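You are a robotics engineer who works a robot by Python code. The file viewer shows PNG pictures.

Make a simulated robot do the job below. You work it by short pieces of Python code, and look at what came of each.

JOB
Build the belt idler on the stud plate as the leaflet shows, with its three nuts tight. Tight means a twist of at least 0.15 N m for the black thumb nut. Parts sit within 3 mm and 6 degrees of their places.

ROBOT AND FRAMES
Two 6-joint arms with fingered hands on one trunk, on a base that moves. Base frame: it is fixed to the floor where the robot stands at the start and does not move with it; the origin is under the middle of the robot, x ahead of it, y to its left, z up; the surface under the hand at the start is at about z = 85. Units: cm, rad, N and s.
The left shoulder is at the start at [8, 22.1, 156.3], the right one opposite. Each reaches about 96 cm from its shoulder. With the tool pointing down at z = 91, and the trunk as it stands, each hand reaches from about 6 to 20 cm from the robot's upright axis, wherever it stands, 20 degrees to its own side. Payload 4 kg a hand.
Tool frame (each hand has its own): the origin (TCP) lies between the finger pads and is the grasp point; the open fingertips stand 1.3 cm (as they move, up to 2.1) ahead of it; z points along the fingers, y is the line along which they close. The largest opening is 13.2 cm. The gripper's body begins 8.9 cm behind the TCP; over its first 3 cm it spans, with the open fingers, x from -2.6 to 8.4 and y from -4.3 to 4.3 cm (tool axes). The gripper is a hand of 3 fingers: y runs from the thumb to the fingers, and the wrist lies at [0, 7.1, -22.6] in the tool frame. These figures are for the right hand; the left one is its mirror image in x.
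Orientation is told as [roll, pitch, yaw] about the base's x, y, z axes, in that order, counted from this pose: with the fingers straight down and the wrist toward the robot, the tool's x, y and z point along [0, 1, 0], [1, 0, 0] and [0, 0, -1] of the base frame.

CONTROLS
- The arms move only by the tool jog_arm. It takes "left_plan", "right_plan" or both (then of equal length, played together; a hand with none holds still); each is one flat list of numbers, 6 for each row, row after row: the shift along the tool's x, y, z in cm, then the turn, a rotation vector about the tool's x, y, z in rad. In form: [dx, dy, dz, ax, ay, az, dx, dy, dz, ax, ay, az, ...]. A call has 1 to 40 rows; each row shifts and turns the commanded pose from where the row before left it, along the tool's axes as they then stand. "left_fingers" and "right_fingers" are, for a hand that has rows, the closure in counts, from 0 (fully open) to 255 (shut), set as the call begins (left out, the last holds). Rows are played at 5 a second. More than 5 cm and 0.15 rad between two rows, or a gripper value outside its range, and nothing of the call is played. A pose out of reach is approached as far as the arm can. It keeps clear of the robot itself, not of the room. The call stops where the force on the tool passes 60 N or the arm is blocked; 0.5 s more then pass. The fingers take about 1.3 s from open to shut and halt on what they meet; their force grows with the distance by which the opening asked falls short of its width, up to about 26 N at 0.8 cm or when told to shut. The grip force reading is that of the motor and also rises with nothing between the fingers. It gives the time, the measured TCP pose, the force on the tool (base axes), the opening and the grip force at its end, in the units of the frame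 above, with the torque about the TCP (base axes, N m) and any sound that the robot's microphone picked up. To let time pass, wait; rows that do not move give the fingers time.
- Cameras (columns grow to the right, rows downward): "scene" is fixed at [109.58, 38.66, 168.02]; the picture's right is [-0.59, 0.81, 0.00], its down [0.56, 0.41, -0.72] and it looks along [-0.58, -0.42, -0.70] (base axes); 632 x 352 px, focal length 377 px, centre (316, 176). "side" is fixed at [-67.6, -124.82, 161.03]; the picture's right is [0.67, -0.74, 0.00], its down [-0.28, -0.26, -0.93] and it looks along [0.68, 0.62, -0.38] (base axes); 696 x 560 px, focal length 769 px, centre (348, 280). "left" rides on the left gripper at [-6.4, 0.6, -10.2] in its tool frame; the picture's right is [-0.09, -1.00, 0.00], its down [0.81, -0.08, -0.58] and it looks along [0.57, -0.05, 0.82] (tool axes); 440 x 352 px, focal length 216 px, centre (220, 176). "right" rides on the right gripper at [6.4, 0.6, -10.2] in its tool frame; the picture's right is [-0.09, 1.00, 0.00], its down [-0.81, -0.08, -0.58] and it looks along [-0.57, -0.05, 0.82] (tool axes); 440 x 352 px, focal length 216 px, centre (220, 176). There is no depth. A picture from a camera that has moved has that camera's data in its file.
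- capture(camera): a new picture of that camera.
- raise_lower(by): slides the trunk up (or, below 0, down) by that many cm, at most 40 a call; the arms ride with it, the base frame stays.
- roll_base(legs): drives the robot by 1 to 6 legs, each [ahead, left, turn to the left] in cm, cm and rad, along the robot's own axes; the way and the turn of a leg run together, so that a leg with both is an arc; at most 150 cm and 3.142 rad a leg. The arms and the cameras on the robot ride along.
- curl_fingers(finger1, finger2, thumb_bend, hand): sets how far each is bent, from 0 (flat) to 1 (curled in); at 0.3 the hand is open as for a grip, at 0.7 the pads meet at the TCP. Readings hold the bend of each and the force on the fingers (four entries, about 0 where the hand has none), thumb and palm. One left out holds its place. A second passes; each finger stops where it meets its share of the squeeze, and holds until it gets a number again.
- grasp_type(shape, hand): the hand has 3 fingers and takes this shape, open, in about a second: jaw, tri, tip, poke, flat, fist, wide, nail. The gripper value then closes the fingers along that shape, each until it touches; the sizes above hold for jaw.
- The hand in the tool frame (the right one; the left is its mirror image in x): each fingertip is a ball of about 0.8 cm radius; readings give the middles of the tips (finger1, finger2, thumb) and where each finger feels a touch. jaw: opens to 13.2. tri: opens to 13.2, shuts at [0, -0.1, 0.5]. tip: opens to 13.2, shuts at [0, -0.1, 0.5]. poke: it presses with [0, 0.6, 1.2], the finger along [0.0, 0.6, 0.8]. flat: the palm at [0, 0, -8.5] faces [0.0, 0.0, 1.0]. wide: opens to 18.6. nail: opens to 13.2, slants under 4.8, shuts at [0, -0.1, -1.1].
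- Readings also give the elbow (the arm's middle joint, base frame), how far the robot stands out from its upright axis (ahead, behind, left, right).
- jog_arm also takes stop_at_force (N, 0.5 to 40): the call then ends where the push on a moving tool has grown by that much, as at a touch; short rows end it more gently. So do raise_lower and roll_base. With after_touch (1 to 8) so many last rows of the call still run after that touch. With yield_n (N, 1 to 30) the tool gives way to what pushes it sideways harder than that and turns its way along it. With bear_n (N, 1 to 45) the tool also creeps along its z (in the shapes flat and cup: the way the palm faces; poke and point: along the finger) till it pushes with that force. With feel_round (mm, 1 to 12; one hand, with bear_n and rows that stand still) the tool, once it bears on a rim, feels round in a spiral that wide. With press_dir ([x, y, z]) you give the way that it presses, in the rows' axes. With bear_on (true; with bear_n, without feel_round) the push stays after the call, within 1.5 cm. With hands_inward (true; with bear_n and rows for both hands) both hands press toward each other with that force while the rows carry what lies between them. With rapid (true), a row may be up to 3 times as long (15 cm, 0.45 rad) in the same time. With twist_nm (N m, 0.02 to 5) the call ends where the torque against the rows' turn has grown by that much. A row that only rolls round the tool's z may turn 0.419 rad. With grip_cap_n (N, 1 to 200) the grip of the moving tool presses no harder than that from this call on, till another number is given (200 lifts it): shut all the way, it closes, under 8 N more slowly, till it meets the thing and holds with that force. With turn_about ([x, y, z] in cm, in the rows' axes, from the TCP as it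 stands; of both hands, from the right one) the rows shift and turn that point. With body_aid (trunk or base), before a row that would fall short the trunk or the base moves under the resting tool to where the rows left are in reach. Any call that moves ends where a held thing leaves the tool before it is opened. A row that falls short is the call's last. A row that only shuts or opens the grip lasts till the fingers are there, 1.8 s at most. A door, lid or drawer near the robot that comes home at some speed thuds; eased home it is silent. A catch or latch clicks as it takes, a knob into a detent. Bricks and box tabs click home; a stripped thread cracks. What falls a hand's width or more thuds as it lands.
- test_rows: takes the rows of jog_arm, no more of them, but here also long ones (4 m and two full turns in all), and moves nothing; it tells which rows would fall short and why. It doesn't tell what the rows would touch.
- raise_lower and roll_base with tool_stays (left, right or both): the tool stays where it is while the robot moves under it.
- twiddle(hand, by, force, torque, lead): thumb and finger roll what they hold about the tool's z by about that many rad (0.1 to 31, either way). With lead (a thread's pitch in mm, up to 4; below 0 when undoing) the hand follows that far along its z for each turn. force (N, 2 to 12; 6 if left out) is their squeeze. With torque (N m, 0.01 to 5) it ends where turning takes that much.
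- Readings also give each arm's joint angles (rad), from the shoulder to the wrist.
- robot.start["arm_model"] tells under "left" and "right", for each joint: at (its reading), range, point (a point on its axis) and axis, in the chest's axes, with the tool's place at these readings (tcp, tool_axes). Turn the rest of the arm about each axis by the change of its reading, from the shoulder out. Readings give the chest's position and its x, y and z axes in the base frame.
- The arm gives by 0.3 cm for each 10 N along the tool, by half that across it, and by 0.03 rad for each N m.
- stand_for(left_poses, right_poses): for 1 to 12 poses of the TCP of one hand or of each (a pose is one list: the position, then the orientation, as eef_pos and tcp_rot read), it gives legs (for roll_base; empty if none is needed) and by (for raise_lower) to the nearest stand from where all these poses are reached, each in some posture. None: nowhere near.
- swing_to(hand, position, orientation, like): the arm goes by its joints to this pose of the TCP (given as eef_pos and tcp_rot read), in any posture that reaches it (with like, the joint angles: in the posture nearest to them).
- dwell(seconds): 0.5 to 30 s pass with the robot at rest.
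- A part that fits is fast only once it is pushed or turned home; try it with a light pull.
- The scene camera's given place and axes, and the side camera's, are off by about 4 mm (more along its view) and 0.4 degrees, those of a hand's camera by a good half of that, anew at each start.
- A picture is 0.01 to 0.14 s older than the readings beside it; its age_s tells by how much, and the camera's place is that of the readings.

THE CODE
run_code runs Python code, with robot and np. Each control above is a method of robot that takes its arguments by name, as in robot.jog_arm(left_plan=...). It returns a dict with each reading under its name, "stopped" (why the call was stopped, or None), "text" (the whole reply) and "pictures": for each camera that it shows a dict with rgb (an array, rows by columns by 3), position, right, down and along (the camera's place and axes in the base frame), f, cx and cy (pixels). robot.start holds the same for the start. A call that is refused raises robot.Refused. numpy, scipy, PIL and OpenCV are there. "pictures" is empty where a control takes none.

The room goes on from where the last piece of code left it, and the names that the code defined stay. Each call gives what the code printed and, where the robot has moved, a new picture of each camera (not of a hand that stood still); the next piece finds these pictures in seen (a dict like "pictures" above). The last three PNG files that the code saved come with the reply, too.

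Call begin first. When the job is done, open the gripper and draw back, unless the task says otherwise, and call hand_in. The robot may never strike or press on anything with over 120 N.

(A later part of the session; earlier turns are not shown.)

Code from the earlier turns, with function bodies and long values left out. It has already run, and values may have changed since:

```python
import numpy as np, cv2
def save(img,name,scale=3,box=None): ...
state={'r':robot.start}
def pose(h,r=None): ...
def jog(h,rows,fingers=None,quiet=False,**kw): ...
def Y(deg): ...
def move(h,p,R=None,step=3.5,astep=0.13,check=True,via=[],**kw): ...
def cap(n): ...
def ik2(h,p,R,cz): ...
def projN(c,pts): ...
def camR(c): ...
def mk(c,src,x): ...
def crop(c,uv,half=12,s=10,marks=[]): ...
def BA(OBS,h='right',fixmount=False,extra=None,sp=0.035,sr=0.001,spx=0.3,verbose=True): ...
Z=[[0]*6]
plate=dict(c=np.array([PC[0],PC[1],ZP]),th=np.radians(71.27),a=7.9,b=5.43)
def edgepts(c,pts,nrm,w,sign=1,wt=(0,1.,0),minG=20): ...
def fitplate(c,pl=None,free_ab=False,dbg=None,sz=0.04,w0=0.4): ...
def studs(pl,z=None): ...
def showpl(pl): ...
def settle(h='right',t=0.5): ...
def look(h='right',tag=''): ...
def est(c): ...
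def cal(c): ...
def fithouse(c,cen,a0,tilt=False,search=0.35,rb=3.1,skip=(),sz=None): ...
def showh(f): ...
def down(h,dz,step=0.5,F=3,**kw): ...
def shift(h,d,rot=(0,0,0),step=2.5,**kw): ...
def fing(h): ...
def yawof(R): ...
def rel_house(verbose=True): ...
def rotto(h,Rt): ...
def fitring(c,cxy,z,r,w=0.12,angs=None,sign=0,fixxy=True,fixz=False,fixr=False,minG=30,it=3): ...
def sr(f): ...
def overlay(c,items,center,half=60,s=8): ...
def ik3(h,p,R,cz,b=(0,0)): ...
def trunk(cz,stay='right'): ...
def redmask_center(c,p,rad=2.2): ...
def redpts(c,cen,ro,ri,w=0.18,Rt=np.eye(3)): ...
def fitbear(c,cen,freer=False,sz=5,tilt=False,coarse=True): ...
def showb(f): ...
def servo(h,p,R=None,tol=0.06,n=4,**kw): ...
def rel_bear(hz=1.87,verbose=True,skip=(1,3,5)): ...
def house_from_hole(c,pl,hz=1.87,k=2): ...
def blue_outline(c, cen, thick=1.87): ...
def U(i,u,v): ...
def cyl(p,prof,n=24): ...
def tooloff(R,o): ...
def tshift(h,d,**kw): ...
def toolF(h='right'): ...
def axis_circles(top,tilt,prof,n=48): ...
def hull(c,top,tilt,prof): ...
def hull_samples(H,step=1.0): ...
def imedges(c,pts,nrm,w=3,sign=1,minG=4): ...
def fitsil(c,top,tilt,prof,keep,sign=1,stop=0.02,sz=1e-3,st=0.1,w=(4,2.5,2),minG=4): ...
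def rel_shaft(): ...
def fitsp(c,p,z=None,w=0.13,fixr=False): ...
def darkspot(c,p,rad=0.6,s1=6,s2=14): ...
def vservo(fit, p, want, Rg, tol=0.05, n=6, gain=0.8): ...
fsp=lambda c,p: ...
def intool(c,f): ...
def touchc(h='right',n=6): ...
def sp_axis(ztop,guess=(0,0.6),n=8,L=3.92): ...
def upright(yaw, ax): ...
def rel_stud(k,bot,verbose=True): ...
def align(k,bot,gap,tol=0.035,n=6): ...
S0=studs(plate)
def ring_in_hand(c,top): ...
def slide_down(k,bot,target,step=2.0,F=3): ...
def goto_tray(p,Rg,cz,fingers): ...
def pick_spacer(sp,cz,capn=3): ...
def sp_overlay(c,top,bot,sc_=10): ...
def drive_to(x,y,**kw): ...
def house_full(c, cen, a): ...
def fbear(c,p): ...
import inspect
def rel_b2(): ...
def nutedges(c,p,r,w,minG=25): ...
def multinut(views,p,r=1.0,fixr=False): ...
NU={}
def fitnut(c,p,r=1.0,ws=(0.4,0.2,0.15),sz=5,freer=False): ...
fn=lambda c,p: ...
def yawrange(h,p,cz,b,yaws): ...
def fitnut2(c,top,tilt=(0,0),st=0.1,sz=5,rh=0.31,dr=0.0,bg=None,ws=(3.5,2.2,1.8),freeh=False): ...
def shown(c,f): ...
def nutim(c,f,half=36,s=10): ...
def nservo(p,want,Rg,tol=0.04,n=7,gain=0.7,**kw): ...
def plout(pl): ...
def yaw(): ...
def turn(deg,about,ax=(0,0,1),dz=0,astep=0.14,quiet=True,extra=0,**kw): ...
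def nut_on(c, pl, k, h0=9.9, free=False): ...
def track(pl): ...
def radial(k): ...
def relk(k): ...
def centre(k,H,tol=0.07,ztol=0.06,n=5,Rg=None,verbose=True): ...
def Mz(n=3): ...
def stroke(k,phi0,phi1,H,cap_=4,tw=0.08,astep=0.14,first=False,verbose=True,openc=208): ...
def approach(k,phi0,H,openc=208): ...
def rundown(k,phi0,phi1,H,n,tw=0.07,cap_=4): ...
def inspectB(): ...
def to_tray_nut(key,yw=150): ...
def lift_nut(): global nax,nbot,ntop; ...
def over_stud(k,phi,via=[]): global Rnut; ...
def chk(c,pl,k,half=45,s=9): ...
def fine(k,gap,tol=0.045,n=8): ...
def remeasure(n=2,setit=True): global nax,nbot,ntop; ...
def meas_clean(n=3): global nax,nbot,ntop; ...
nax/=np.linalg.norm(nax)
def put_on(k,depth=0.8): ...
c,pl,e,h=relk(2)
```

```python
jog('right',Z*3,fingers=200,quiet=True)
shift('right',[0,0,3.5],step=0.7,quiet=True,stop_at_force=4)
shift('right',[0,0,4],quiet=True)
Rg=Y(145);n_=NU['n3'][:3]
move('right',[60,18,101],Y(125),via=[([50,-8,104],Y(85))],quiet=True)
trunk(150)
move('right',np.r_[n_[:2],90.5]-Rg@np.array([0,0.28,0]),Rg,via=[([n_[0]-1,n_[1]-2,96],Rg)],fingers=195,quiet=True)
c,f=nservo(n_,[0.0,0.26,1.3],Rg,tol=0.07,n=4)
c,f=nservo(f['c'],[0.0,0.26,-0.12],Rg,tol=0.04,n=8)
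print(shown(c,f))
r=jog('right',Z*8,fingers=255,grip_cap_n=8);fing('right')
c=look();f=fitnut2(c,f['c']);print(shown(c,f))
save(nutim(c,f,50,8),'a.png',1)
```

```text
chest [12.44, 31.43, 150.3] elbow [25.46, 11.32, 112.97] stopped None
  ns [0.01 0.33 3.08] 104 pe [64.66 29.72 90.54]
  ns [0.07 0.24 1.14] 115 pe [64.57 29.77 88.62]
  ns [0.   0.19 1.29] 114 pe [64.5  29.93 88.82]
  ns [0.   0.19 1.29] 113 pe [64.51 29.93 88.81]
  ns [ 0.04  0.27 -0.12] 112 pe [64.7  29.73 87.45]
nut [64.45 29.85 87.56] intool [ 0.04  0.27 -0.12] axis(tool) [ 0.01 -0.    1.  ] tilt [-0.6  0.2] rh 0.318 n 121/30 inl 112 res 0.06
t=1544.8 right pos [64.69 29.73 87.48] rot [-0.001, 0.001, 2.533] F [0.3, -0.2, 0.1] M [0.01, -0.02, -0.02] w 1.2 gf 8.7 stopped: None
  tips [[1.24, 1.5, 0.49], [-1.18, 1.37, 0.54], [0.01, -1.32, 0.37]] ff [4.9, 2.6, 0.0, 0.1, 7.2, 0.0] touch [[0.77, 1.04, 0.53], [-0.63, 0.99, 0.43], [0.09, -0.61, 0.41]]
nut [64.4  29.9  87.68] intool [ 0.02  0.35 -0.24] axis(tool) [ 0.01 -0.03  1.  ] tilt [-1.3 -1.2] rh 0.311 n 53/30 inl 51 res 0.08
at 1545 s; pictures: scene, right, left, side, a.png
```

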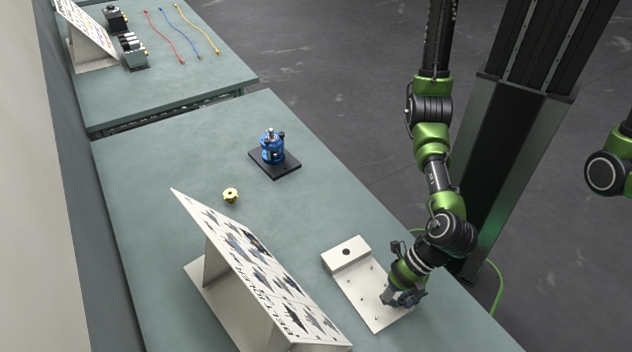

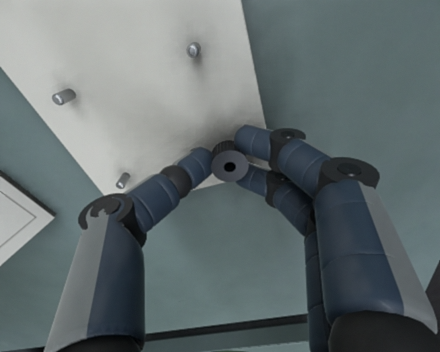

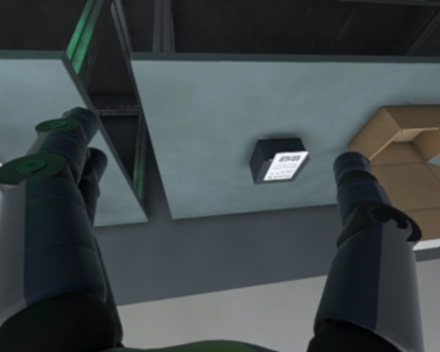

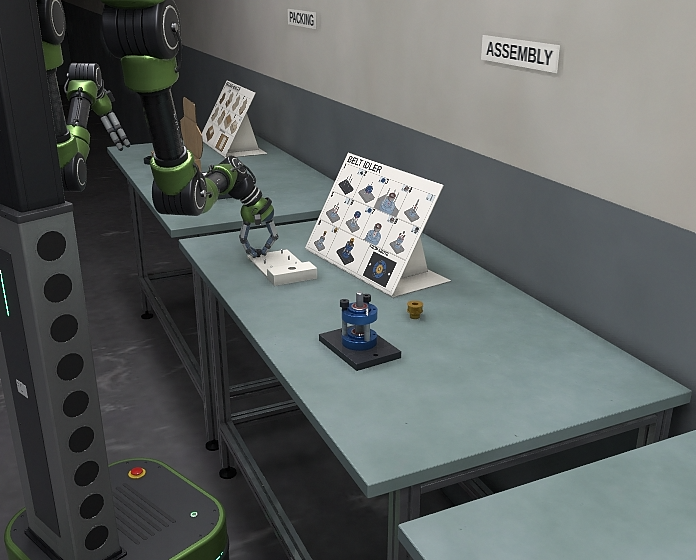

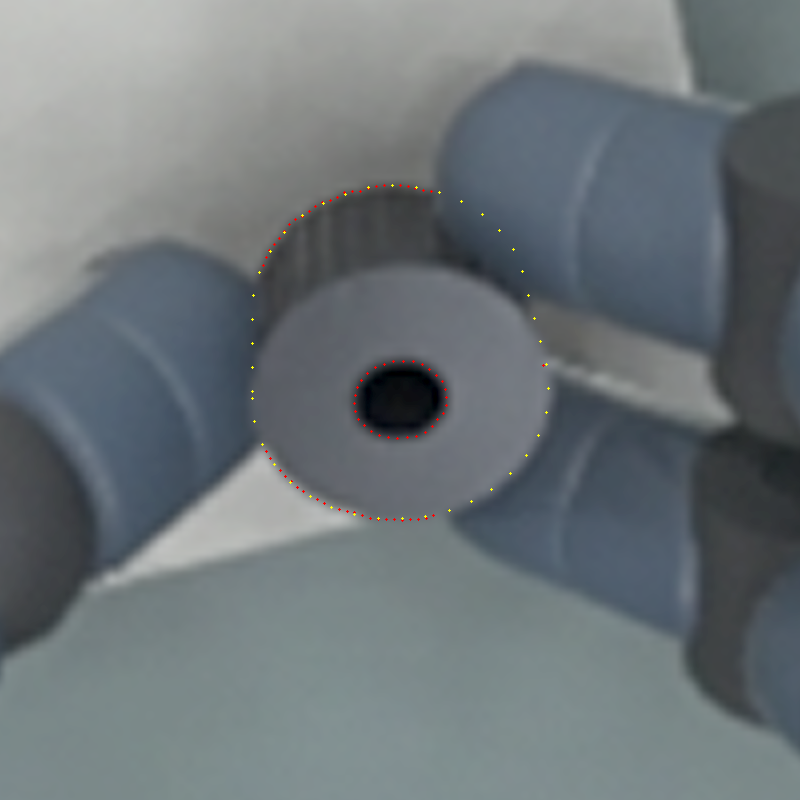

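```python
r=shift('right',[0,0,2.4],step=0.3,stop_at_force=5)
c=look();f=fitnut2(c,c['pe']+c['R']@np.array([0.0,0.3,-0.2]));print(shown(c,f));ntop=intool(c,f)
move('right',[63,27,105],Y(150),via=[([64.3,29.5,97],Y(145))],quiet=True)
trunk(157)
drive_to(-1.0,0.4)
drive_to(-15.0,-32.5)
print(state['r']['right_elbow'],state['r']['left_eef_pos'])
o=yawrange('right',np.r_[studs(plate)[0][:2],96.5],157,state['r']['robot x, y, heading'][:2],np.arange(140,215,3));print([(int(y)) for y,x in zip(np.arange(140,215,3),o) if x[0]])
c,f=meas_clean()
```

```text
t=1547.7 right pos [64.46 29.89 89.74] rot [-0.001, 0.001, 2.533] F [-0.1, -0.6, -1.2] M [-0.02, 0.03, 0.01] w 1.2 gf 8.2 stopped: None
nut [64.21 30.1  90.04] intool [ 0.01  0.35 -0.23] axis(tool) [-0.01 -0.03  1.  ] tilt [-0.7 -1.6] rh 0.313 n 56/30 inl 51 res 0.07
chest [12.43, 31.33, 156.62] elbow [27.83, 13.79, 120.05] stopped None
base [-0.92, 0.19, -0.004] None [50.09, -4.09, 105.15]
base [-14.85, -32.05, 0.003] None [36.15, -36.62, 105.15]
[1.16, -49.7, 120.08] [29.63, 19.51, 120.36]
[140, 143, 146, 149, 152, 155, 158, 161, 164, 167, 170, 173, 176, 179, 182, 185, 188, 191, 194, 197]
numpy/_core/fromnumeric.py:3860: RuntimeWarning: Mean of empty slice.
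  return _methods._mean(a, axis=axis, dtype=dtype,
numpy/_core/_methods.py:144: RuntimeWarning: invalid value encountered in scalar divide
  ret = ret.dtype.type(ret / rcount)
nut [ 35.96 -36.39 105.6 ] intool [ 0.16  0.28 -0.45] axis(tool) [ 0.04 -0.    1.  ] tilt [-2.4  1. ] rh 0.308 n 0/30 inl 0 res nan
nut [ 35.18 -37.65 107.92] intool [ 1.65  0.31 -2.77] axis(tool) [ 0.04 -0.    1.  ] tilt [-2.4  1. ] rh 0.235 n 1/30 inl 1 res 0.00
nut [ 35.98 -36.33 105.53] intool [ 0.11  0.29 -0.38] axis(tool) [ 0.04 -0.02  1.  ] tilt [-2.4  0.1] rh 0.309 n 0/30 inl 0 res nan
  tips [[1.13, 1.35, 0.5], [-1.19, 1.28, 0.59], [0.01, -1.32, 0.37]] ff [5.1, 2.7, 0.0, 0.0, 6.7, 0.0] touch [[0.78, 1.06, 0.51], [-0.65, 0.91, 0.46], [0.16, -0.71, 0.41]]
[ 0.88  0.3  -1.58] [ 0.04 -0.01  1.  ] [0.96 0.28 0.42]
at 1562 s; pictures: scene, right, left, side
```

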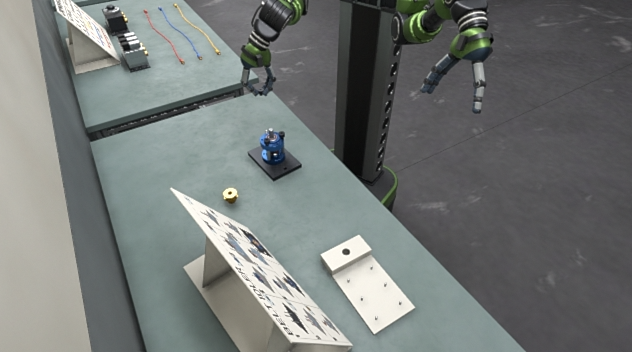

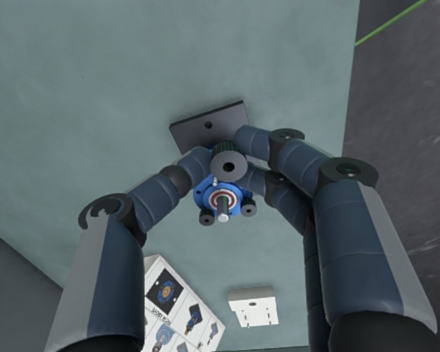

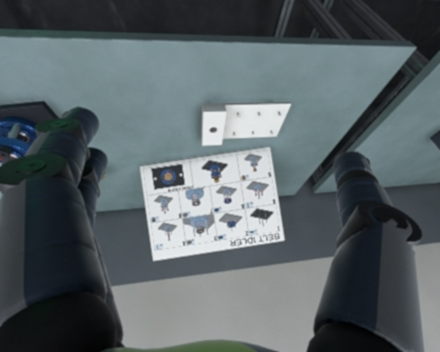

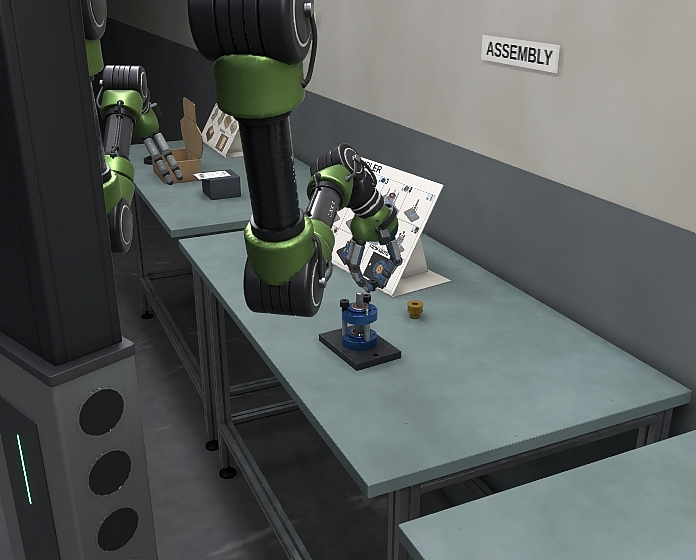

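```python
ntop=np.array([0.01,0.33,-0.23])
move('right',[29.5,-36,101],Y(172),quiet=True)
c,f=meas_clean()
save(nutim(c,f,30,12),'a.png',1)
```

```text
nut [ 29.13 -36.19 101.33] intool [ 0.01  0.28 -0.22] axis(tool) [-0.01 -0.01  1.  ] tilt [ 0.4 -0.7] rh 0.309 n 60/30 inl 55 res 0.07
nut [ 29.12 -36.2  101.34] intool [ 0.01  0.28 -0.23] axis(tool) [-0.01 -0.01  1.  ] tilt [ 0.6 -0.8] rh 0.309 n 59/30 inl 55 res 0.07
nut [ 29.13 -36.2  101.34] intool [ 0.01  0.28 -0.22] axis(tool) [-0.01 -0.01  1.  ] tilt [ 0.5 -0.8] rh 0.310 n 59/30 inl 55 res 0.08
  tips [[1.21, 1.51, 0.45], [-1.19, 1.28, 0.59], [0.01, -1.32, 0.37]] ff [5.0, 2.8, 0.0, 0.0, 6.9, 0.0] touch [[0.74, 1.0, 0.52], [-0.68, 0.92, 0.52], [0.05, -0.68, 0.44]]
[ 0.01  0.28 -0.22] [-0.01 -0.01  1.  ] [-0.01  0.25  1.78]
at 1568 s; pictures: scene, right, side, a.png
```

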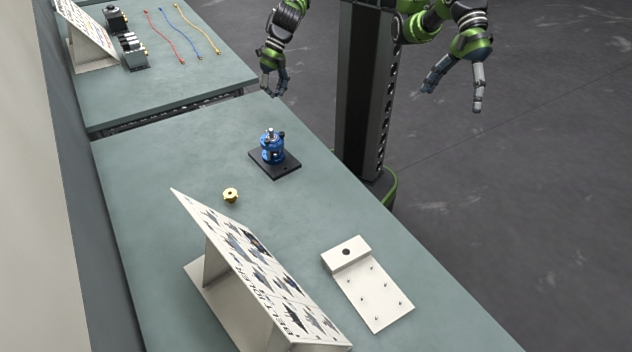

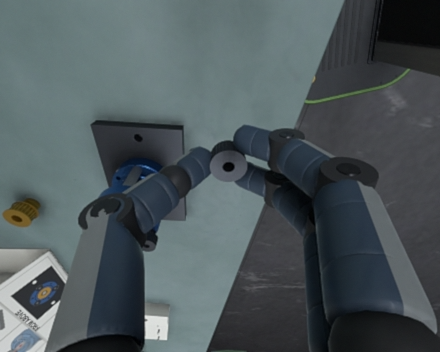

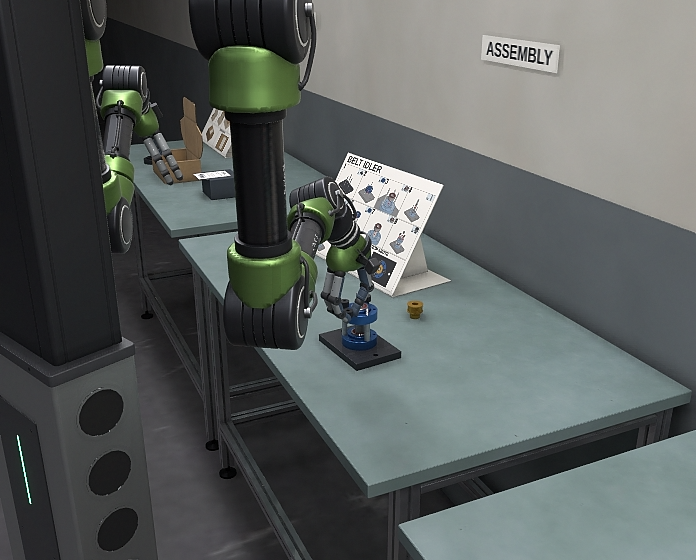

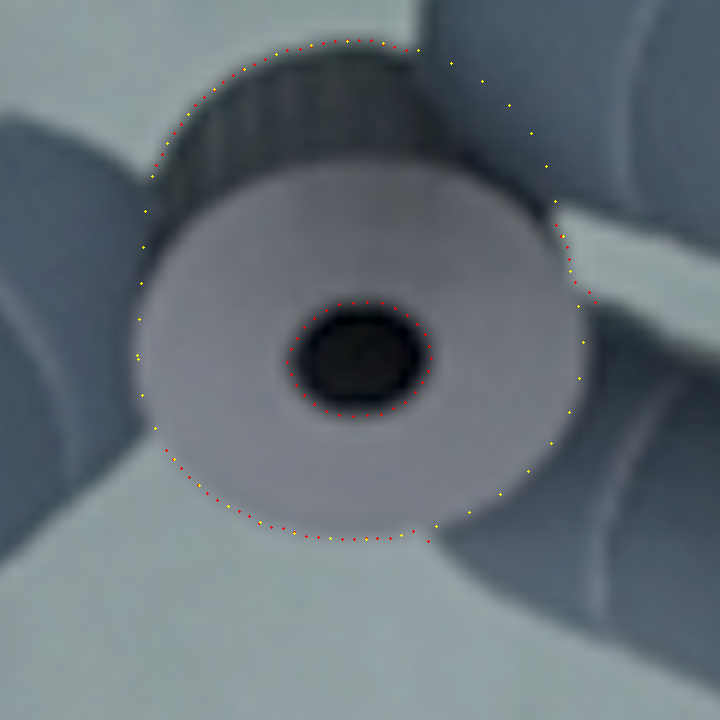

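```python
c,d,pl=over_stud(0,-68,via=[([30,-36,104],Y(175))]);im0=chk(c,pl,0)
c,d,pl=fine(0,1.4,tol=0.08)
c,d,pl=fine(0,0.3);im1=chk(c,pl,0);fing('right')
print((pose('right')[1]@nax).round(3))
s=cap('side');im2=crop(s,projN(s,S0[0]),25,16.2)
save(np.hstack([im0,im1]),'a.png',1);save(im2,'b.png',1)
```

```text
t=1571.6 right pos [ 41.92 -29.99 100.6 ] rot [0.009, -0.008, -3.046] F [0.3, -0.6, -0.1] M [-0.02, -0.01, 0.0] w 1.11 gf 7.7 stopped: None
c=[42.778, -27.089, 86.634] th=73.15 a=7.945 b=5.460 n=[1, 50, 30, 57] res=0.010 need [0.2  0.03] gap 2.94
c=[42.788, -27.094, 86.642] th=73.01 a=7.945 b=5.460 n=[2, 52, 29, 73] res=0.013 need [0.21 0.03] gap 2.93
c=[42.717, -27.121, 86.575] th=72.98 a=7.945 b=5.460 n=[0, 52, 24, 75] res=0.011 need [ 0.06 -0.04] gap 1.44
c=[42.72, -27.13, 86.585] th=72.99 a=7.945 b=5.460 n=[0, 51, 23, 75] res=0.010 need [ 0.07 -0.04] gap 1.43
c=[42.758, -27.072, 86.642] th=72.98 a=7.945 b=5.460 n=[0, 52, 28, 71] res=0.009 need [ 0.1  -0.06] gap 0.36
c=[42.746, -27.151, 86.49] th=72.99 a=7.945 b=5.460 n=[0, 52, 22, 71] res=0.010 need [ 0.01 -0.02] gap 0.37
  tips [[1.23, 1.4, 0.51], [-1.19, 1.28, 0.59], [0.01, -1.32, 0.37]] ff [5.1, 3.0, 0.1, 0.1, 6.9, 0.0] touch [[0.75, 0.98, 0.43], [-0.57, 0.92, 0.42], [0.08, -0.66, 0.38]]
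[ 0.01  0.   -1.  ]
at 1577 s; pictures: scene, right, side, a.png, b.png
```

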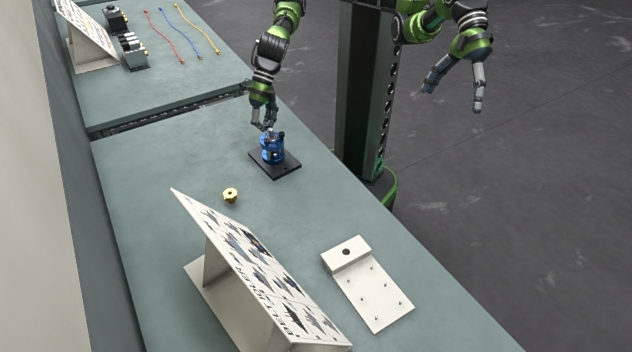

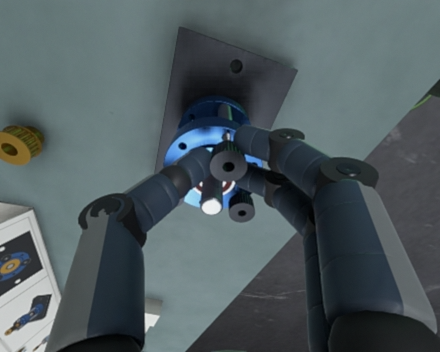

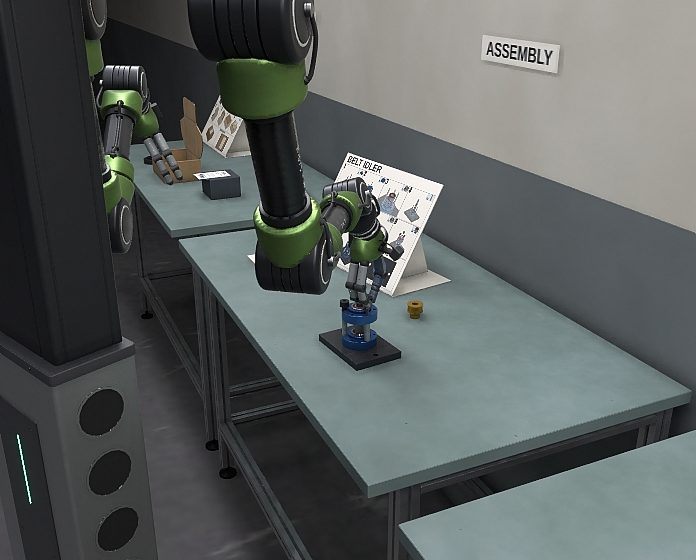

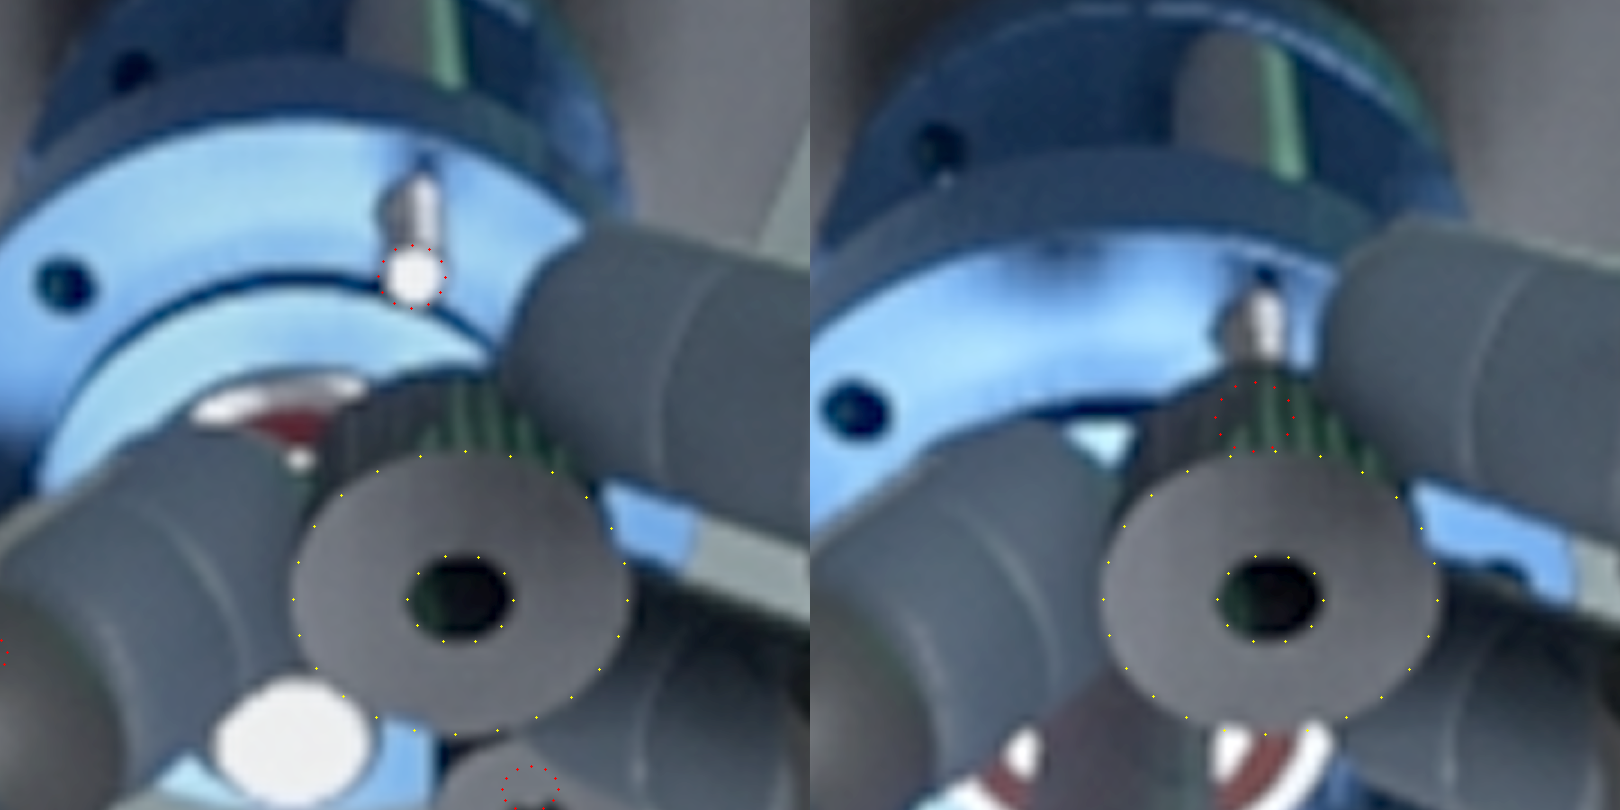

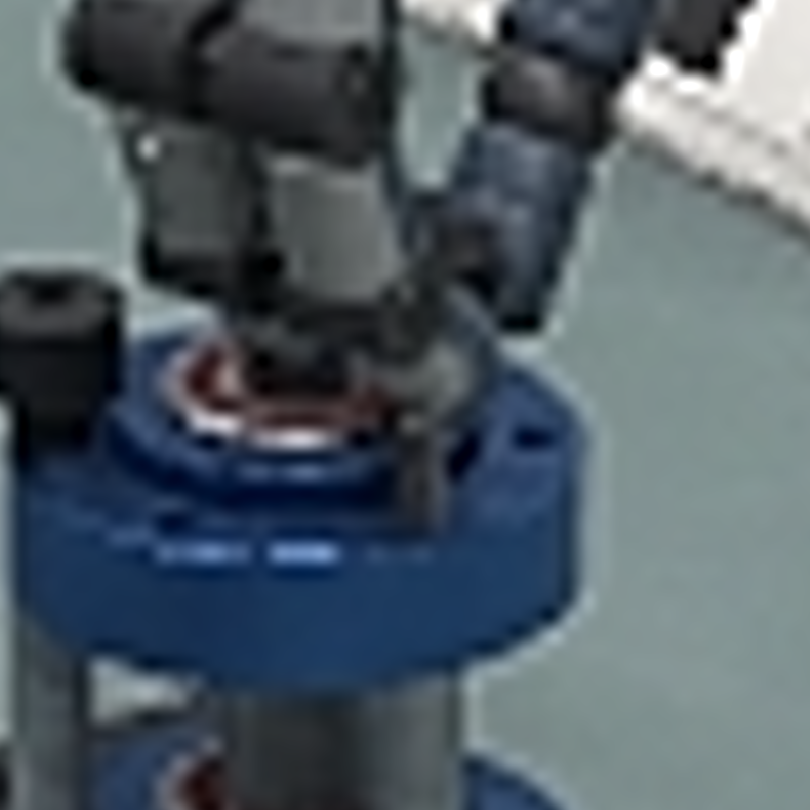

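```python
c,d,pl=put_on(0,depth=0.85)
print('TCP h',c['pe'][2]-pl['c'][2])
save(chk(c,pl,0),'a.png',1)
```

```text
c=[42.748, -27.152, 86.488] th=72.98 a=7.945 b=5.460 n=[0, 52, 23, 70] res=0.010 need [ 0.01 -0.02] gap 0.37
t=1580.5 right pos [ 42.11 -29.99  97.35] rot [0.009, -0.008, -3.046] F [-0.4, -0.2, -0.3] M [0.0, 0.01, 0.01] w 1.11 gf 7.7 stopped: None
c=[42.763, -27.056, 86.588] th=72.97 a=7.945 b=5.460 n=[0, 52, 24, 72] res=0.011 need [0.1  0.06] gap -0.19
   mean F [ 0.18  0.05 -0.16]
t=1583.5 right pos [ 41.99 -29.99  96.69] rot [0.009, -0.008, -3.046] F [0.1, 1.7, 0.7] M [0.06, -0.02, -0.01] w 1.14 gf 8.5 stopped: None
c=[42.654, -27.122, 86.525] th=72.98 a=7.945 b=5.460 n=[0, 52, 21, 70] res=0.010 need [ 0.01 -0.01] gap -0.78
   mean F [-0.21  0.63 -0.1 ]
  tips [[1.23, 1.4, 0.51], [-1.15, 1.3, 0.42], [0.01, -1.32, 0.37]] ff [4.9, 3.5, 0.0, 0.1, 7.0, 0.0] touch [[0.77, 0.98, 0.47], [-0.62, 0.82, 0.42], [0.15, -0.67, 0.38]]
TCP h 10.18694654080042
at 1584 s; pictures: scene, right, side, a.png
```

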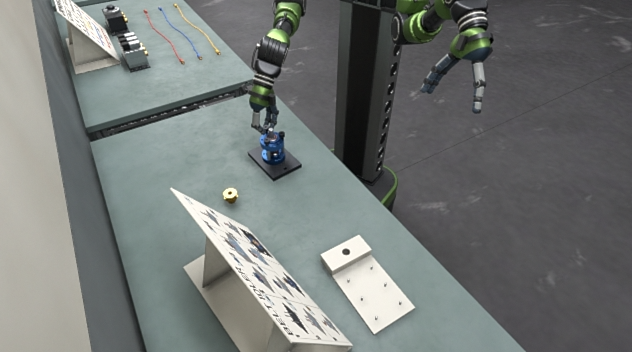

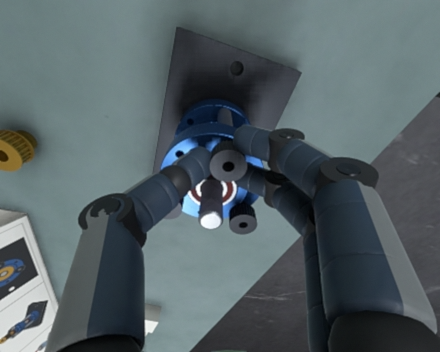

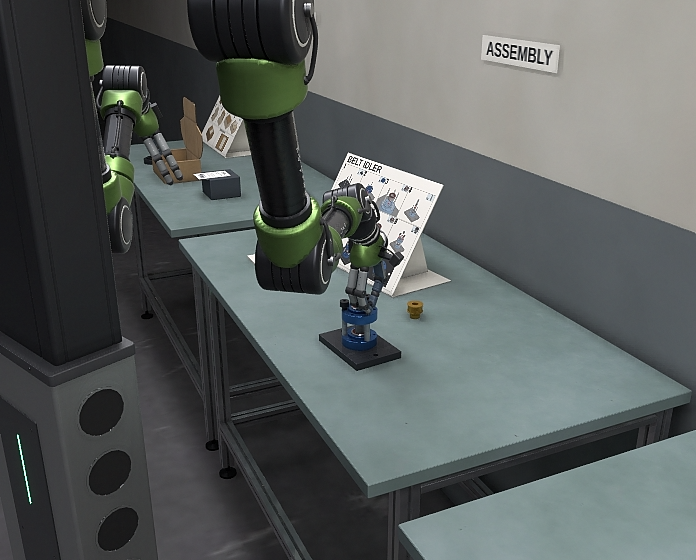

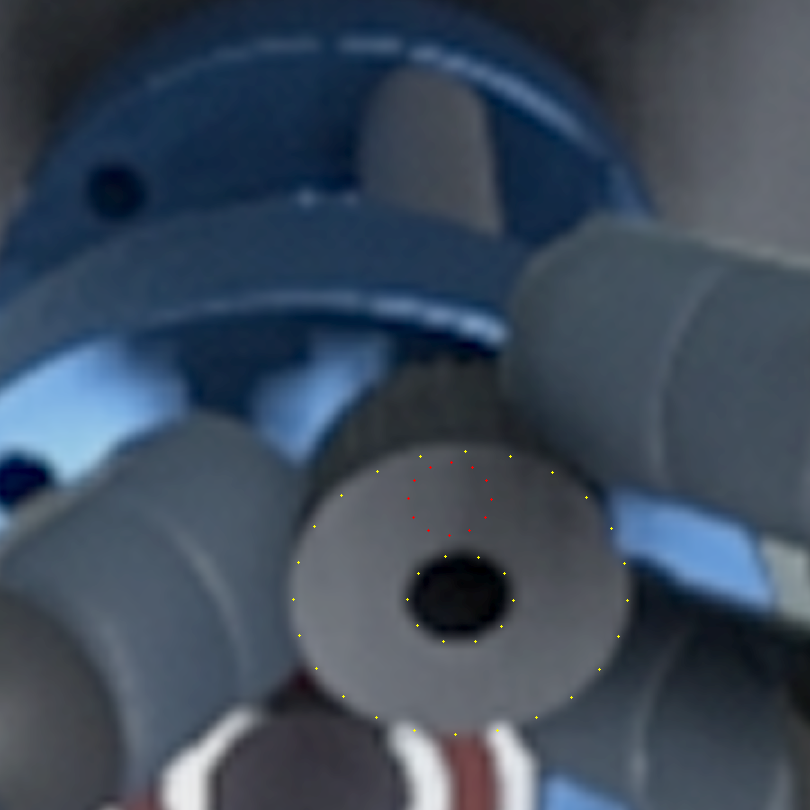

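```python
c,pl,e,h=relk(0);f=nut_on(c,pl,0,h0=10.4);print('held nut h',f['h'])
jog('right',Z*4,fingers=208,quiet=True)
c,pl,e,h=relk(0);f=nut_on(c,pl,0,h0=10.2);print('released nut h',f['h'],f['n'])
Rg=Y(radial(0)-66)
c,pl,e,h=centre(0,10.17,Rg=Rg)
rundown(0,-60,-92,10.15,12)
```

```text
held nut h 10.403084250195883
released nut h 10.125759409141248 (78, 30)
   e [0.01 0.07] h 10.137 th 72.95 yaw 185.5
t=1593.5 e=[0.   0.07] h=10.09 nut=10.15 th=72.93 w=1.08 ff=[1.8, 2.4, 3.3] | turned 32 w=0.98 F=[-1.8, -1.3, -1.3] Mz=0.07 touch_z=[0.53, 0.56, 0.36] None 
t=1600.1 e=[0.02 0.02] h=10.19 nut=10.18 th=73.01 w=1.04 ff=[1.9, 2.1, 4.7] | turned 32 w=0.98 F=[0.3, -1.9, -0.4] Mz=-0.03 touch_z=[0.52, 0.53, 0.53] None 
t=1607.2 e=[ 0.05 -0.01] h=10.15 nut=10.10 th=72.92 w=1.21 ff=[2.0, 1.7, 1.9] | turned 32 w=1.12 F=[-2.8, 0.4, -0.1] Mz=0.0 touch_z=[0.57, 0.56, 0.39] None 
t=1613.3 e=[-0.03  0.02] h=10.14 nut=10.13 th=72.97 w=0.96 ff=[2.8, 2.7, 3.8] | turned 32 w=1.01 F=[-2.6, -0.1, 0.1] Mz=0.01 touch_z=[0.56, 0.6, 0.35] None 
t=1619.4 e=[-0.    0.05] h=10.17 nut=10.11 th=73.05 w=1.23 ff=[1.7, 1.7, 2.7] | turned 32 w=1.08 F=[-2.6, -0.1, 0.0] Mz=0.05 touch_z=[0.44, 0.57, 0.49] None 
t=1625.4 e=[-0.   -0.03] h=10.14 nut=9.88 th=73.03 w=0.95 ff=[3.2, 3.0, 3.7] | turned 32 w=0.96 F=[-2.3, -0.3, 0.3] Mz=-0.01 touch_z=[0.53, 0.6, 0.37] None 
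t=1631.6 e=[-0.   -0.06] h=10.20 nut=10.12 th=72.93 w=1.12 ff=[2.8, 3.1, 3.9] | turned 32 w=1.13 F=[-1.7, 1.9, -0.2] Mz=0.05 touch_z=[0.45, 0.59, 0.39] None 
t=1639.0 e=[ 0.02 -0.01] h=10.12 nut=10.13 th=73.03 w=1.1 ff=[2.6, 2.4, 3.5] | turned 32 w=1.06 F=[-2.4, 0.1, 0.5] Mz=0.01 touch_z=[0.49, 0.62, 0.38] None 
t=1645.3 e=[-0.05 -0.03] h=10.16 nut=9.88 th=72.90 w=1.19 ff=[2.2, 1.2, 2.2] | turned 32 w=1.2 F=[-1.6, -0.7, 1.0] Mz=0.05 touch_z=[0.55, 0.51, 0.44] None 
t=1651.1 e=[ 0.03 -0.02] h=10.20 nut=9.90 th=73.04 w=1.23 ff=[2.0, 1.9, 2.1] | turned 32 w=1.16 F=[-1.7, -2.0, -0.6] Mz=0.0 touch_z=[0.52, 0.53, 0.38] None 
t=1658.5 e=[0.01 0.05] h=10.15 nut=10.09 th=72.97 w=1.23 ff=[1.4, 1.9, 2.9] | turned 32 w=1.23 F=[-0.1, -0.6, 0.2] Mz=0.03 touch_z=[0.51, 0.57, 0.38] None 
t=1667.0 e=[-0.    0.01] h=10.07 nut=9.82 th=72.91 w=1.18 ff=[1.6, 2.3, 2.4] | turned 32 w=1.14 F=[-1.4, -2.1, 0.6] Mz=0.03 touch_z=[0.49, 0.59, 0.44] None 
Mz [-0.02  0.01  0.   -1.58 -1.58 -0.19]
plate c=[42.722, -27.038, 86.548] th=73.26 a=7.945 b=5.460 n=[1, 52, 32, 45] res=0.009 total turned 382.11836984536495
at 1669 s; pictures: scene, right, side
```

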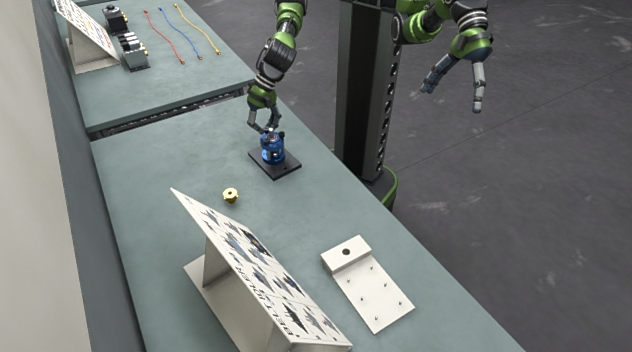

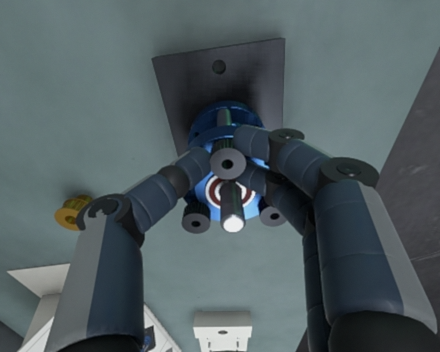

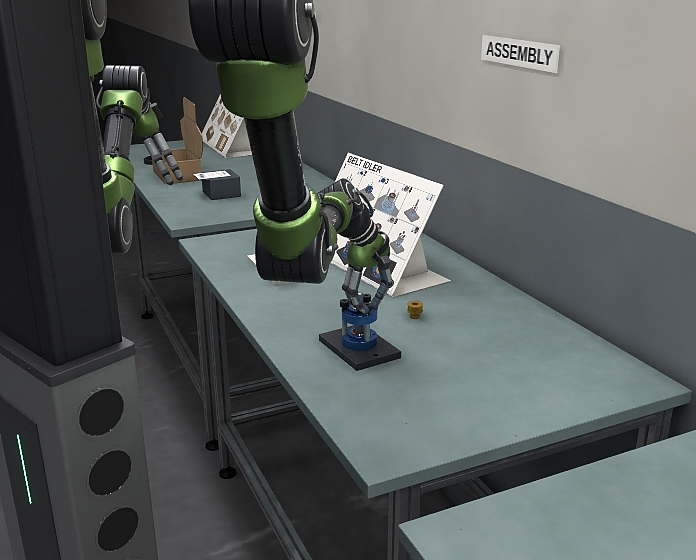

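```python
src=inspect.getsource(nut_on).replace("top=base+x[:3];E=","top=base+x[:3]*np.array([free,free,1.]);E=");exec(src)
rundown(0,-60,-92,10.12,22)
```

```text
t=1675.3 e=[-0.01 -0.05] h=10.09 nut=10.05 th=72.95 w=1.24 ff=[2.1, 1.2, 2.0] | turned 32 w=1.23 F=[-1.9, 1.0, 0.0] Mz=0.01 touch_z=[0.52, 0.51, 0.46] None 
t=1682.6 e=[ 0.01 -0.07] h=10.14 nut=10.07 th=73.00 w=1.24 ff=[1.3, 1.8, 1.8] | turned 32 w=1.26 F=[0.1, 2.0, -0.2] Mz=-0.01 touch_z=[0.53, 0.68, 0.47] None 
t=1690.0 e=[ 0.02 -0.01] h=10.15 nut=10.07 th=72.92 w=1.18 ff=[2.0, 1.5, 3.3] | turned 32 w=1.34 F=[-0.6, -1.4, -1.5] Mz=0.03 touch_z=[0.53, 0.51, 0.4] None 
t=1698.0 e=[0.02 0.05] h=10.13 nut=10.06 th=72.90 w=1.2 ff=[2.4, 2.0, 2.5] | turned 32 w=1.07 F=[-1.3, -1.2, 0.5] Mz=0.05 touch_z=[0.62, 0.66, 0.45] None 
t=1705.3 e=[ 0.02 -0.03] h=10.16 nut=10.00 th=72.92 w=1.23 ff=[1.9, 1.2, 3.1] | turned 32 w=1.28 F=[0.1, 0.5, 0.2] Mz=0.02 touch_z=[0.46, 0.5, 0.41] None 
t=1711.2 e=[-0.01  0.06] h=10.14 nut=10.02 th=72.94 w=1.31 ff=[1.7, 1.3, 2.0] | turned 32 w=1.38 F=[-1.4, -1.6, 0.8] Mz=0.03 touch_z=[0.55, 0.45, 0.42] None 
t=1717.0 e=[0.03 0.05] h=10.13 nut=10.03 th=73.01 w=1.02 ff=[2.7, 2.9, 5.1] | turned 32 w=0.97 F=[-0.7, -2.1, -0.4] Mz=0.04 touch_z=[0.59, 0.59, 0.43] None 
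t=1723.2 e=[ 0.05 -0.01] h=10.15 nut=10.02 th=72.97 w=1.17 ff=[1.2, 1.8, 2.7] | turned 31 w=1.23 F=[1.5, 1.8, 0.4] Mz=0.02 touch_z=[0.5, 0.48, 0.43] None 
t=1731.1 e=[0.03 0.02] h=10.14 nut=10.01 th=73.00 w=1.17 ff=[2.1, 2.3, 3.4] | turned 31 w=1.12 F=[-1.2, 0.1, -0.3] Mz=0.03 touch_z=[0.56, 0.43, 0.39] None 
t=1737.0 e=[-0.03  0.06] h=10.16 nut=10.02 th=72.97 w=1.14 ff=[2.0, 2.5, 2.5] | turned 31 w=0.98 F=[-1.9, -1.1, -0.1] Mz=0.04 touch_z=[0.65, 0.66, 0.4] None 
t=1743.2 e=[-0.02  0.  ] h=10.10 nut=10.00 th=72.98 w=1.18 ff=[1.1, 1.9, 2.1] | turned 31 w=1.24 F=[-2.0, -1.8, 0.0] Mz=0.02 touch_z=[0.53, 0.49, 0.4] None 
t=1749.1 e=[-0.04 -0.01] h=10.14 nut=9.97 th=73.08 w=1.16 ff=[2.2, 2.6, 2.7] | turned 31 w=1.16 F=[-2.1, -1.9, -0.2] Mz=0.02 touch_z=[0.45, 0.59, 0.42] None 
t=1755.3 e=[-0.01 -0.05] h=10.17 nut=9.98 th=72.97 w=1.32 ff=[1.7, 1.3, 1.5] | turned 32 w=1.22 F=[-2.8, 0.4, 0.4] Mz=0.04 touch_z=[0.49, 0.43, 0.41] None 
t=1762.9 e=[-0.01  0.06] h=10.10 nut=9.99 th=73.20 w=1.26 ff=[1.8, 2.5, 2.5] | turned 32 w=1.21 F=[-3.8, -1.3, -0.4] Mz=0.03 touch_z=[0.51, 0.6, 0.4] None 
t=1770.7 e=[-0.04  0.01] h=10.17 nut=9.98 th=72.94 w=1.18 ff=[2.0, 1.1, 2.4] | turned 32 w=1.26 F=[-2.5, -1.5, 0.1] Mz=0.04 touch_z=[0.49, 0.45, 0.34] None 
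t=1777.1 e=[-0.    0.04] h=10.10 nut=9.99 th=73.14 w=1.22 ff=[1.7, 2.4, 3.1] | turned 32 w=1.27 F=[-1.7, -2.1, 0.1] Mz=-0.01 touch_z=[0.52, 0.63, 0.47] None 
t=1784.5 e=[ 0.05 -0.02] h=10.10 nut=9.93 th=72.98 w=1.18 ff=[2.6, 1.7, 2.1] | turned 32 w=1.08 F=[-2.9, -0.7, 0.6] Mz=0.01 touch_z=[0.63, 0.44, 0.43] None 
t=1793.7 e=[0.06 0.04] h=10.07 nut=9.95 th=72.97 w=1.22 ff=[2.1, 2.1, 3.9] | turned 32 w=1.19 F=[-1.9, 0.1, -0.4] Mz=0.02 touch_z=[0.6, 0.51, 0.41] None 
t=1799.5 e=[-0.01 -0.01] h=10.12 nut=9.94 th=72.90 w=1.31 ff=[1.8, 1.2, 2.5] | turned 31 w=1.22 F=[-0.5, 0.5, -0.5] Mz=0.03 touch_z=[0.46, 0.56, 0.41] None 
t=1805.7 e=[-0.01  0.01] h=10.09 nut=9.94 th=72.98 w=1.03 ff=[2.0, 1.4, 2.8] | turned 32 w=1.11 F=[-0.6, -1.0, -0.5] Mz=0.05 touch_z=[0.44, 0.55, 0.41] None 
t=1811.7 e=[-0.05  0.04] h=10.07 nut=9.94 th=73.03 w=0.93 ff=[1.9, 2.2, 3.3] | turned 32 w=0.89 F=[-0.9, 0.0, -0.9] Mz=0.03 touch_z=[0.59, 0.63, 0.49] None 
t=1817.7 e=[-0.01  0.04] h=10.08 nut=9.93 th=72.94 w=1.28 ff=[1.3, 1.8, 3.2] | turned 31 w=1.27 F=[-0.6, -1.3, 0.7] Mz=0.0 touch_z=[0.45, 0.46, 0.43] None 
Mz [ 0.01  0.01  0.   -0.82 -1.58 -0.01]
plate c=[42.582, -27.115, 86.544] th=73.23 a=7.945 b=5.460 n=[1, 52, 35, 46] res=0.007 total turned 1078.266488835946
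at 1820 s; pictures: scene, side
```

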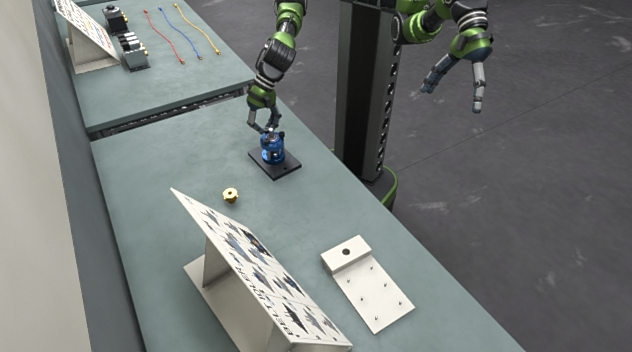

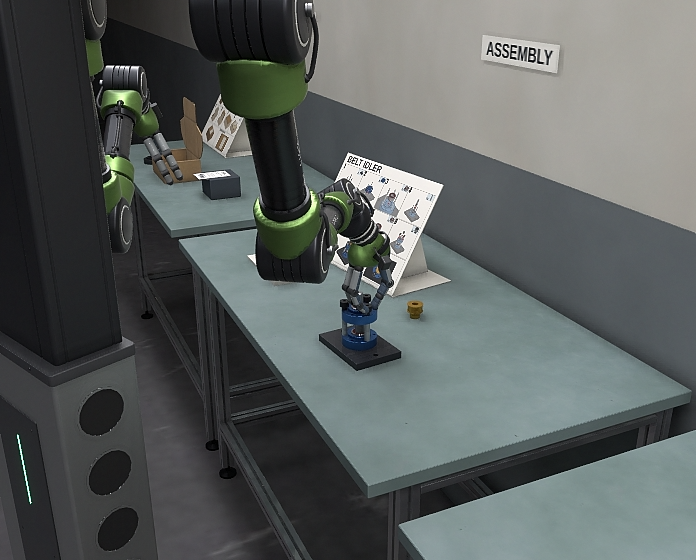

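```python
rundown(0,-59,-92,10.08,28,cap_=5)
```

```text
t=1826.2 e=[-0.    0.04] h=10.11 nut=9.88 th=72.97 w=1.08 ff=[2.3, 3.3, 4.9] | turned 34 w=1.08 F=[-2.6, 0.0, 0.5] Mz=0.03 touch_z=[0.54, 0.63, 0.4] None 
t=1832.6 e=[-0.06  0.01] h=10.11 nut=9.87 th=73.02 w=1.28 ff=[2.4, 1.8, 2.5] | turned 33 w=1.15 F=[-0.3, -1.7, -0.3] Mz=0.02 touch_z=[0.5, 0.54, 0.45] None 
t=1839.0 e=[ 0.03 -0.04] h=10.09 nut=9.90 th=73.00 w=1.06 ff=[2.4, 2.0, 3.5] | turned 32 w=1.09 F=[-2.4, 0.8, 0.3] Mz=0.03 touch_z=[0.6, 0.63, 0.38] None 
t=1845.4 e=[-0.04  0.04] h=10.11 nut=9.90 th=72.98 w=1.39 ff=[1.5, 1.7, 2.6] | turned 33 w=1.26 F=[-0.9, -1.5, 0.0] Mz=0.02 touch_z=[0.49, 0.56, 0.45] None 
t=1851.8 e=[-0.04 -0.01] h=10.05 nut=9.88 th=73.03 w=1.19 ff=[2.3, 2.8, 3.4] | turned 33 w=1.18 F=[-1.9, 0.1, -0.1] Mz=0.04 touch_z=[0.47, 0.47, 0.38] None 
t=1859.2 e=[ 0.03 -0.04] h=10.07 nut=9.92 th=73.09 w=1.19 ff=[2.3, 2.2, 4.7] | turned 33 w=1.19 F=[-0.2, 2.0, -0.1] Mz=0.02 touch_z=[0.5, 0.5, 0.47] None 
t=1865.7 e=[-0.02  0.04] h=10.13 nut=9.87 th=72.96 w=1.05 ff=[2.0, 2.7, 3.5] | turned 33 w=1.09 F=[-0.5, 0.7, 0.1] Mz=-0.03 touch_z=[0.51, 0.65, 0.47] None 
t=1872.2 e=[-0.01  0.04] h=10.09 nut=9.87 th=73.08 w=1.0 ff=[2.2, 2.9, 3.1] | turned 33 w=1.08 F=[-2.8, 2.1, -1.1] Mz=0.05 touch_z=[0.45, 0.57, 0.48] None 
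t=1881.1 e=[ 0.07 -0.02] h=10.07 nut=9.85 th=72.85 w=1.21 ff=[2.7, 3.0, 3.1] | turned 33 w=1.11 F=[-0.8, 3.0, -0.5] Mz=0.01 touch_z=[0.63, 0.54, 0.45] None 
t=1887.3 e=[0.04 0.02] h=10.05 nut=9.84 th=73.02 w=1.23 ff=[1.6, 2.2, 3.1] | turned 33 w=1.2 F=[0.9, 2.2, 1.0] Mz=0.01 touch_z=[0.5, 0.52, 0.36] None 
t=1893.9 e=[-0.04  0.02] h=10.04 nut=9.83 th=72.94 w=1.03 ff=[2.8, 2.7, 4.8] | turned 32 w=1.02 F=[0.2, 0.7, 0.3] Mz=0.02 touch_z=[0.59, 0.55, 0.41] None 
t=1900.5 e=[0.03 0.01] h=10.03 nut=9.84 th=73.08 w=1.03 ff=[3.4, 1.4, 4.1] | turned 32 w=1.11 F=[-0.5, -1.4, 0.2] Mz=0.01 touch_z=[0.62, 0.52, 0.42] None 
t=1906.9 e=[0.05 0.  ] h=10.10 nut=9.84 th=73.00 w=1.17 ff=[1.7, 1.3, 3.7] | turned 33 w=1.21 F=[1.2, -1.0, -0.1] Mz=0.04 touch_z=[0.5, 0.55, 0.39] None 
t=1915.4 e=[-0.   -0.02] h=10.03 nut=9.84 th=73.09 w=1.11 ff=[2.2, 3.0, 3.8] | turned 33 w=1.19 F=[-1.1, -3.6, 0.4] Mz=0.0 touch_z=[0.5, 0.48, 0.34] None 
t=1924.0 e=[ 0.04 -0.07] h=10.04 nut=9.79 th=72.94 w=1.04 ff=[2.5, 3.0, 4.8] | turned 33 w=1.11 F=[0.2, 2.2, 0.1] Mz=0.02 touch_z=[0.54, 0.55, 0.4] None 
t=1933.7 e=[0.06 0.08] h=10.11 nut=9.77 th=72.88 w=0.98 ff=[3.2, 3.3, 4.5] | turned 33 w=0.99 F=[-2.9, -2.1, 0.5] Mz=0.06 touch_z=[0.47, 0.54, 0.39] None 
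t=1941.2 e=[-0.03  0.04] h=10.05 nut=9.79 th=72.96 w=1.12 ff=[2.1, 2.9, 3.4] | turned 32 w=1.12 F=[-2.0, -2.0, -0.1] Mz=0.07 touch_z=[0.45, 0.54, 0.37] None 
t=1948.3 e=[-0.03  0.  ] h=10.09 nut=9.79 th=72.96 w=1.24 ff=[2.4, 3.1, 2.9] | turned 32 w=1.19 F=[-1.7, -2.7, 0.0] Mz=0.05 touch_z=[0.52, 0.51, 0.51] None 
t=1956.5 e=[-0.03 -0.01] h=10.10 nut=9.76 th=73.07 w=1.22 ff=[2.5, 2.2, 3.4] | turned 28 w=1.25 F=[-2.8, -2.8, -0.2] Mz=0.03 touch_z=[0.51, 0.48, 0.35] stopped in row 5 (right hand): the torque grew by the amount 
Mz [-0.01 -0.02  0.07 -1.88 -1.98  0.07]
plate c=[42.717, -27.064, 86.576] th=73.19 a=7.945 b=5.460 n=[0, 52, 35, 51] res=0.009 total turned 1696.0594252742314
at 1958 s; pictures: scene, right, side
```

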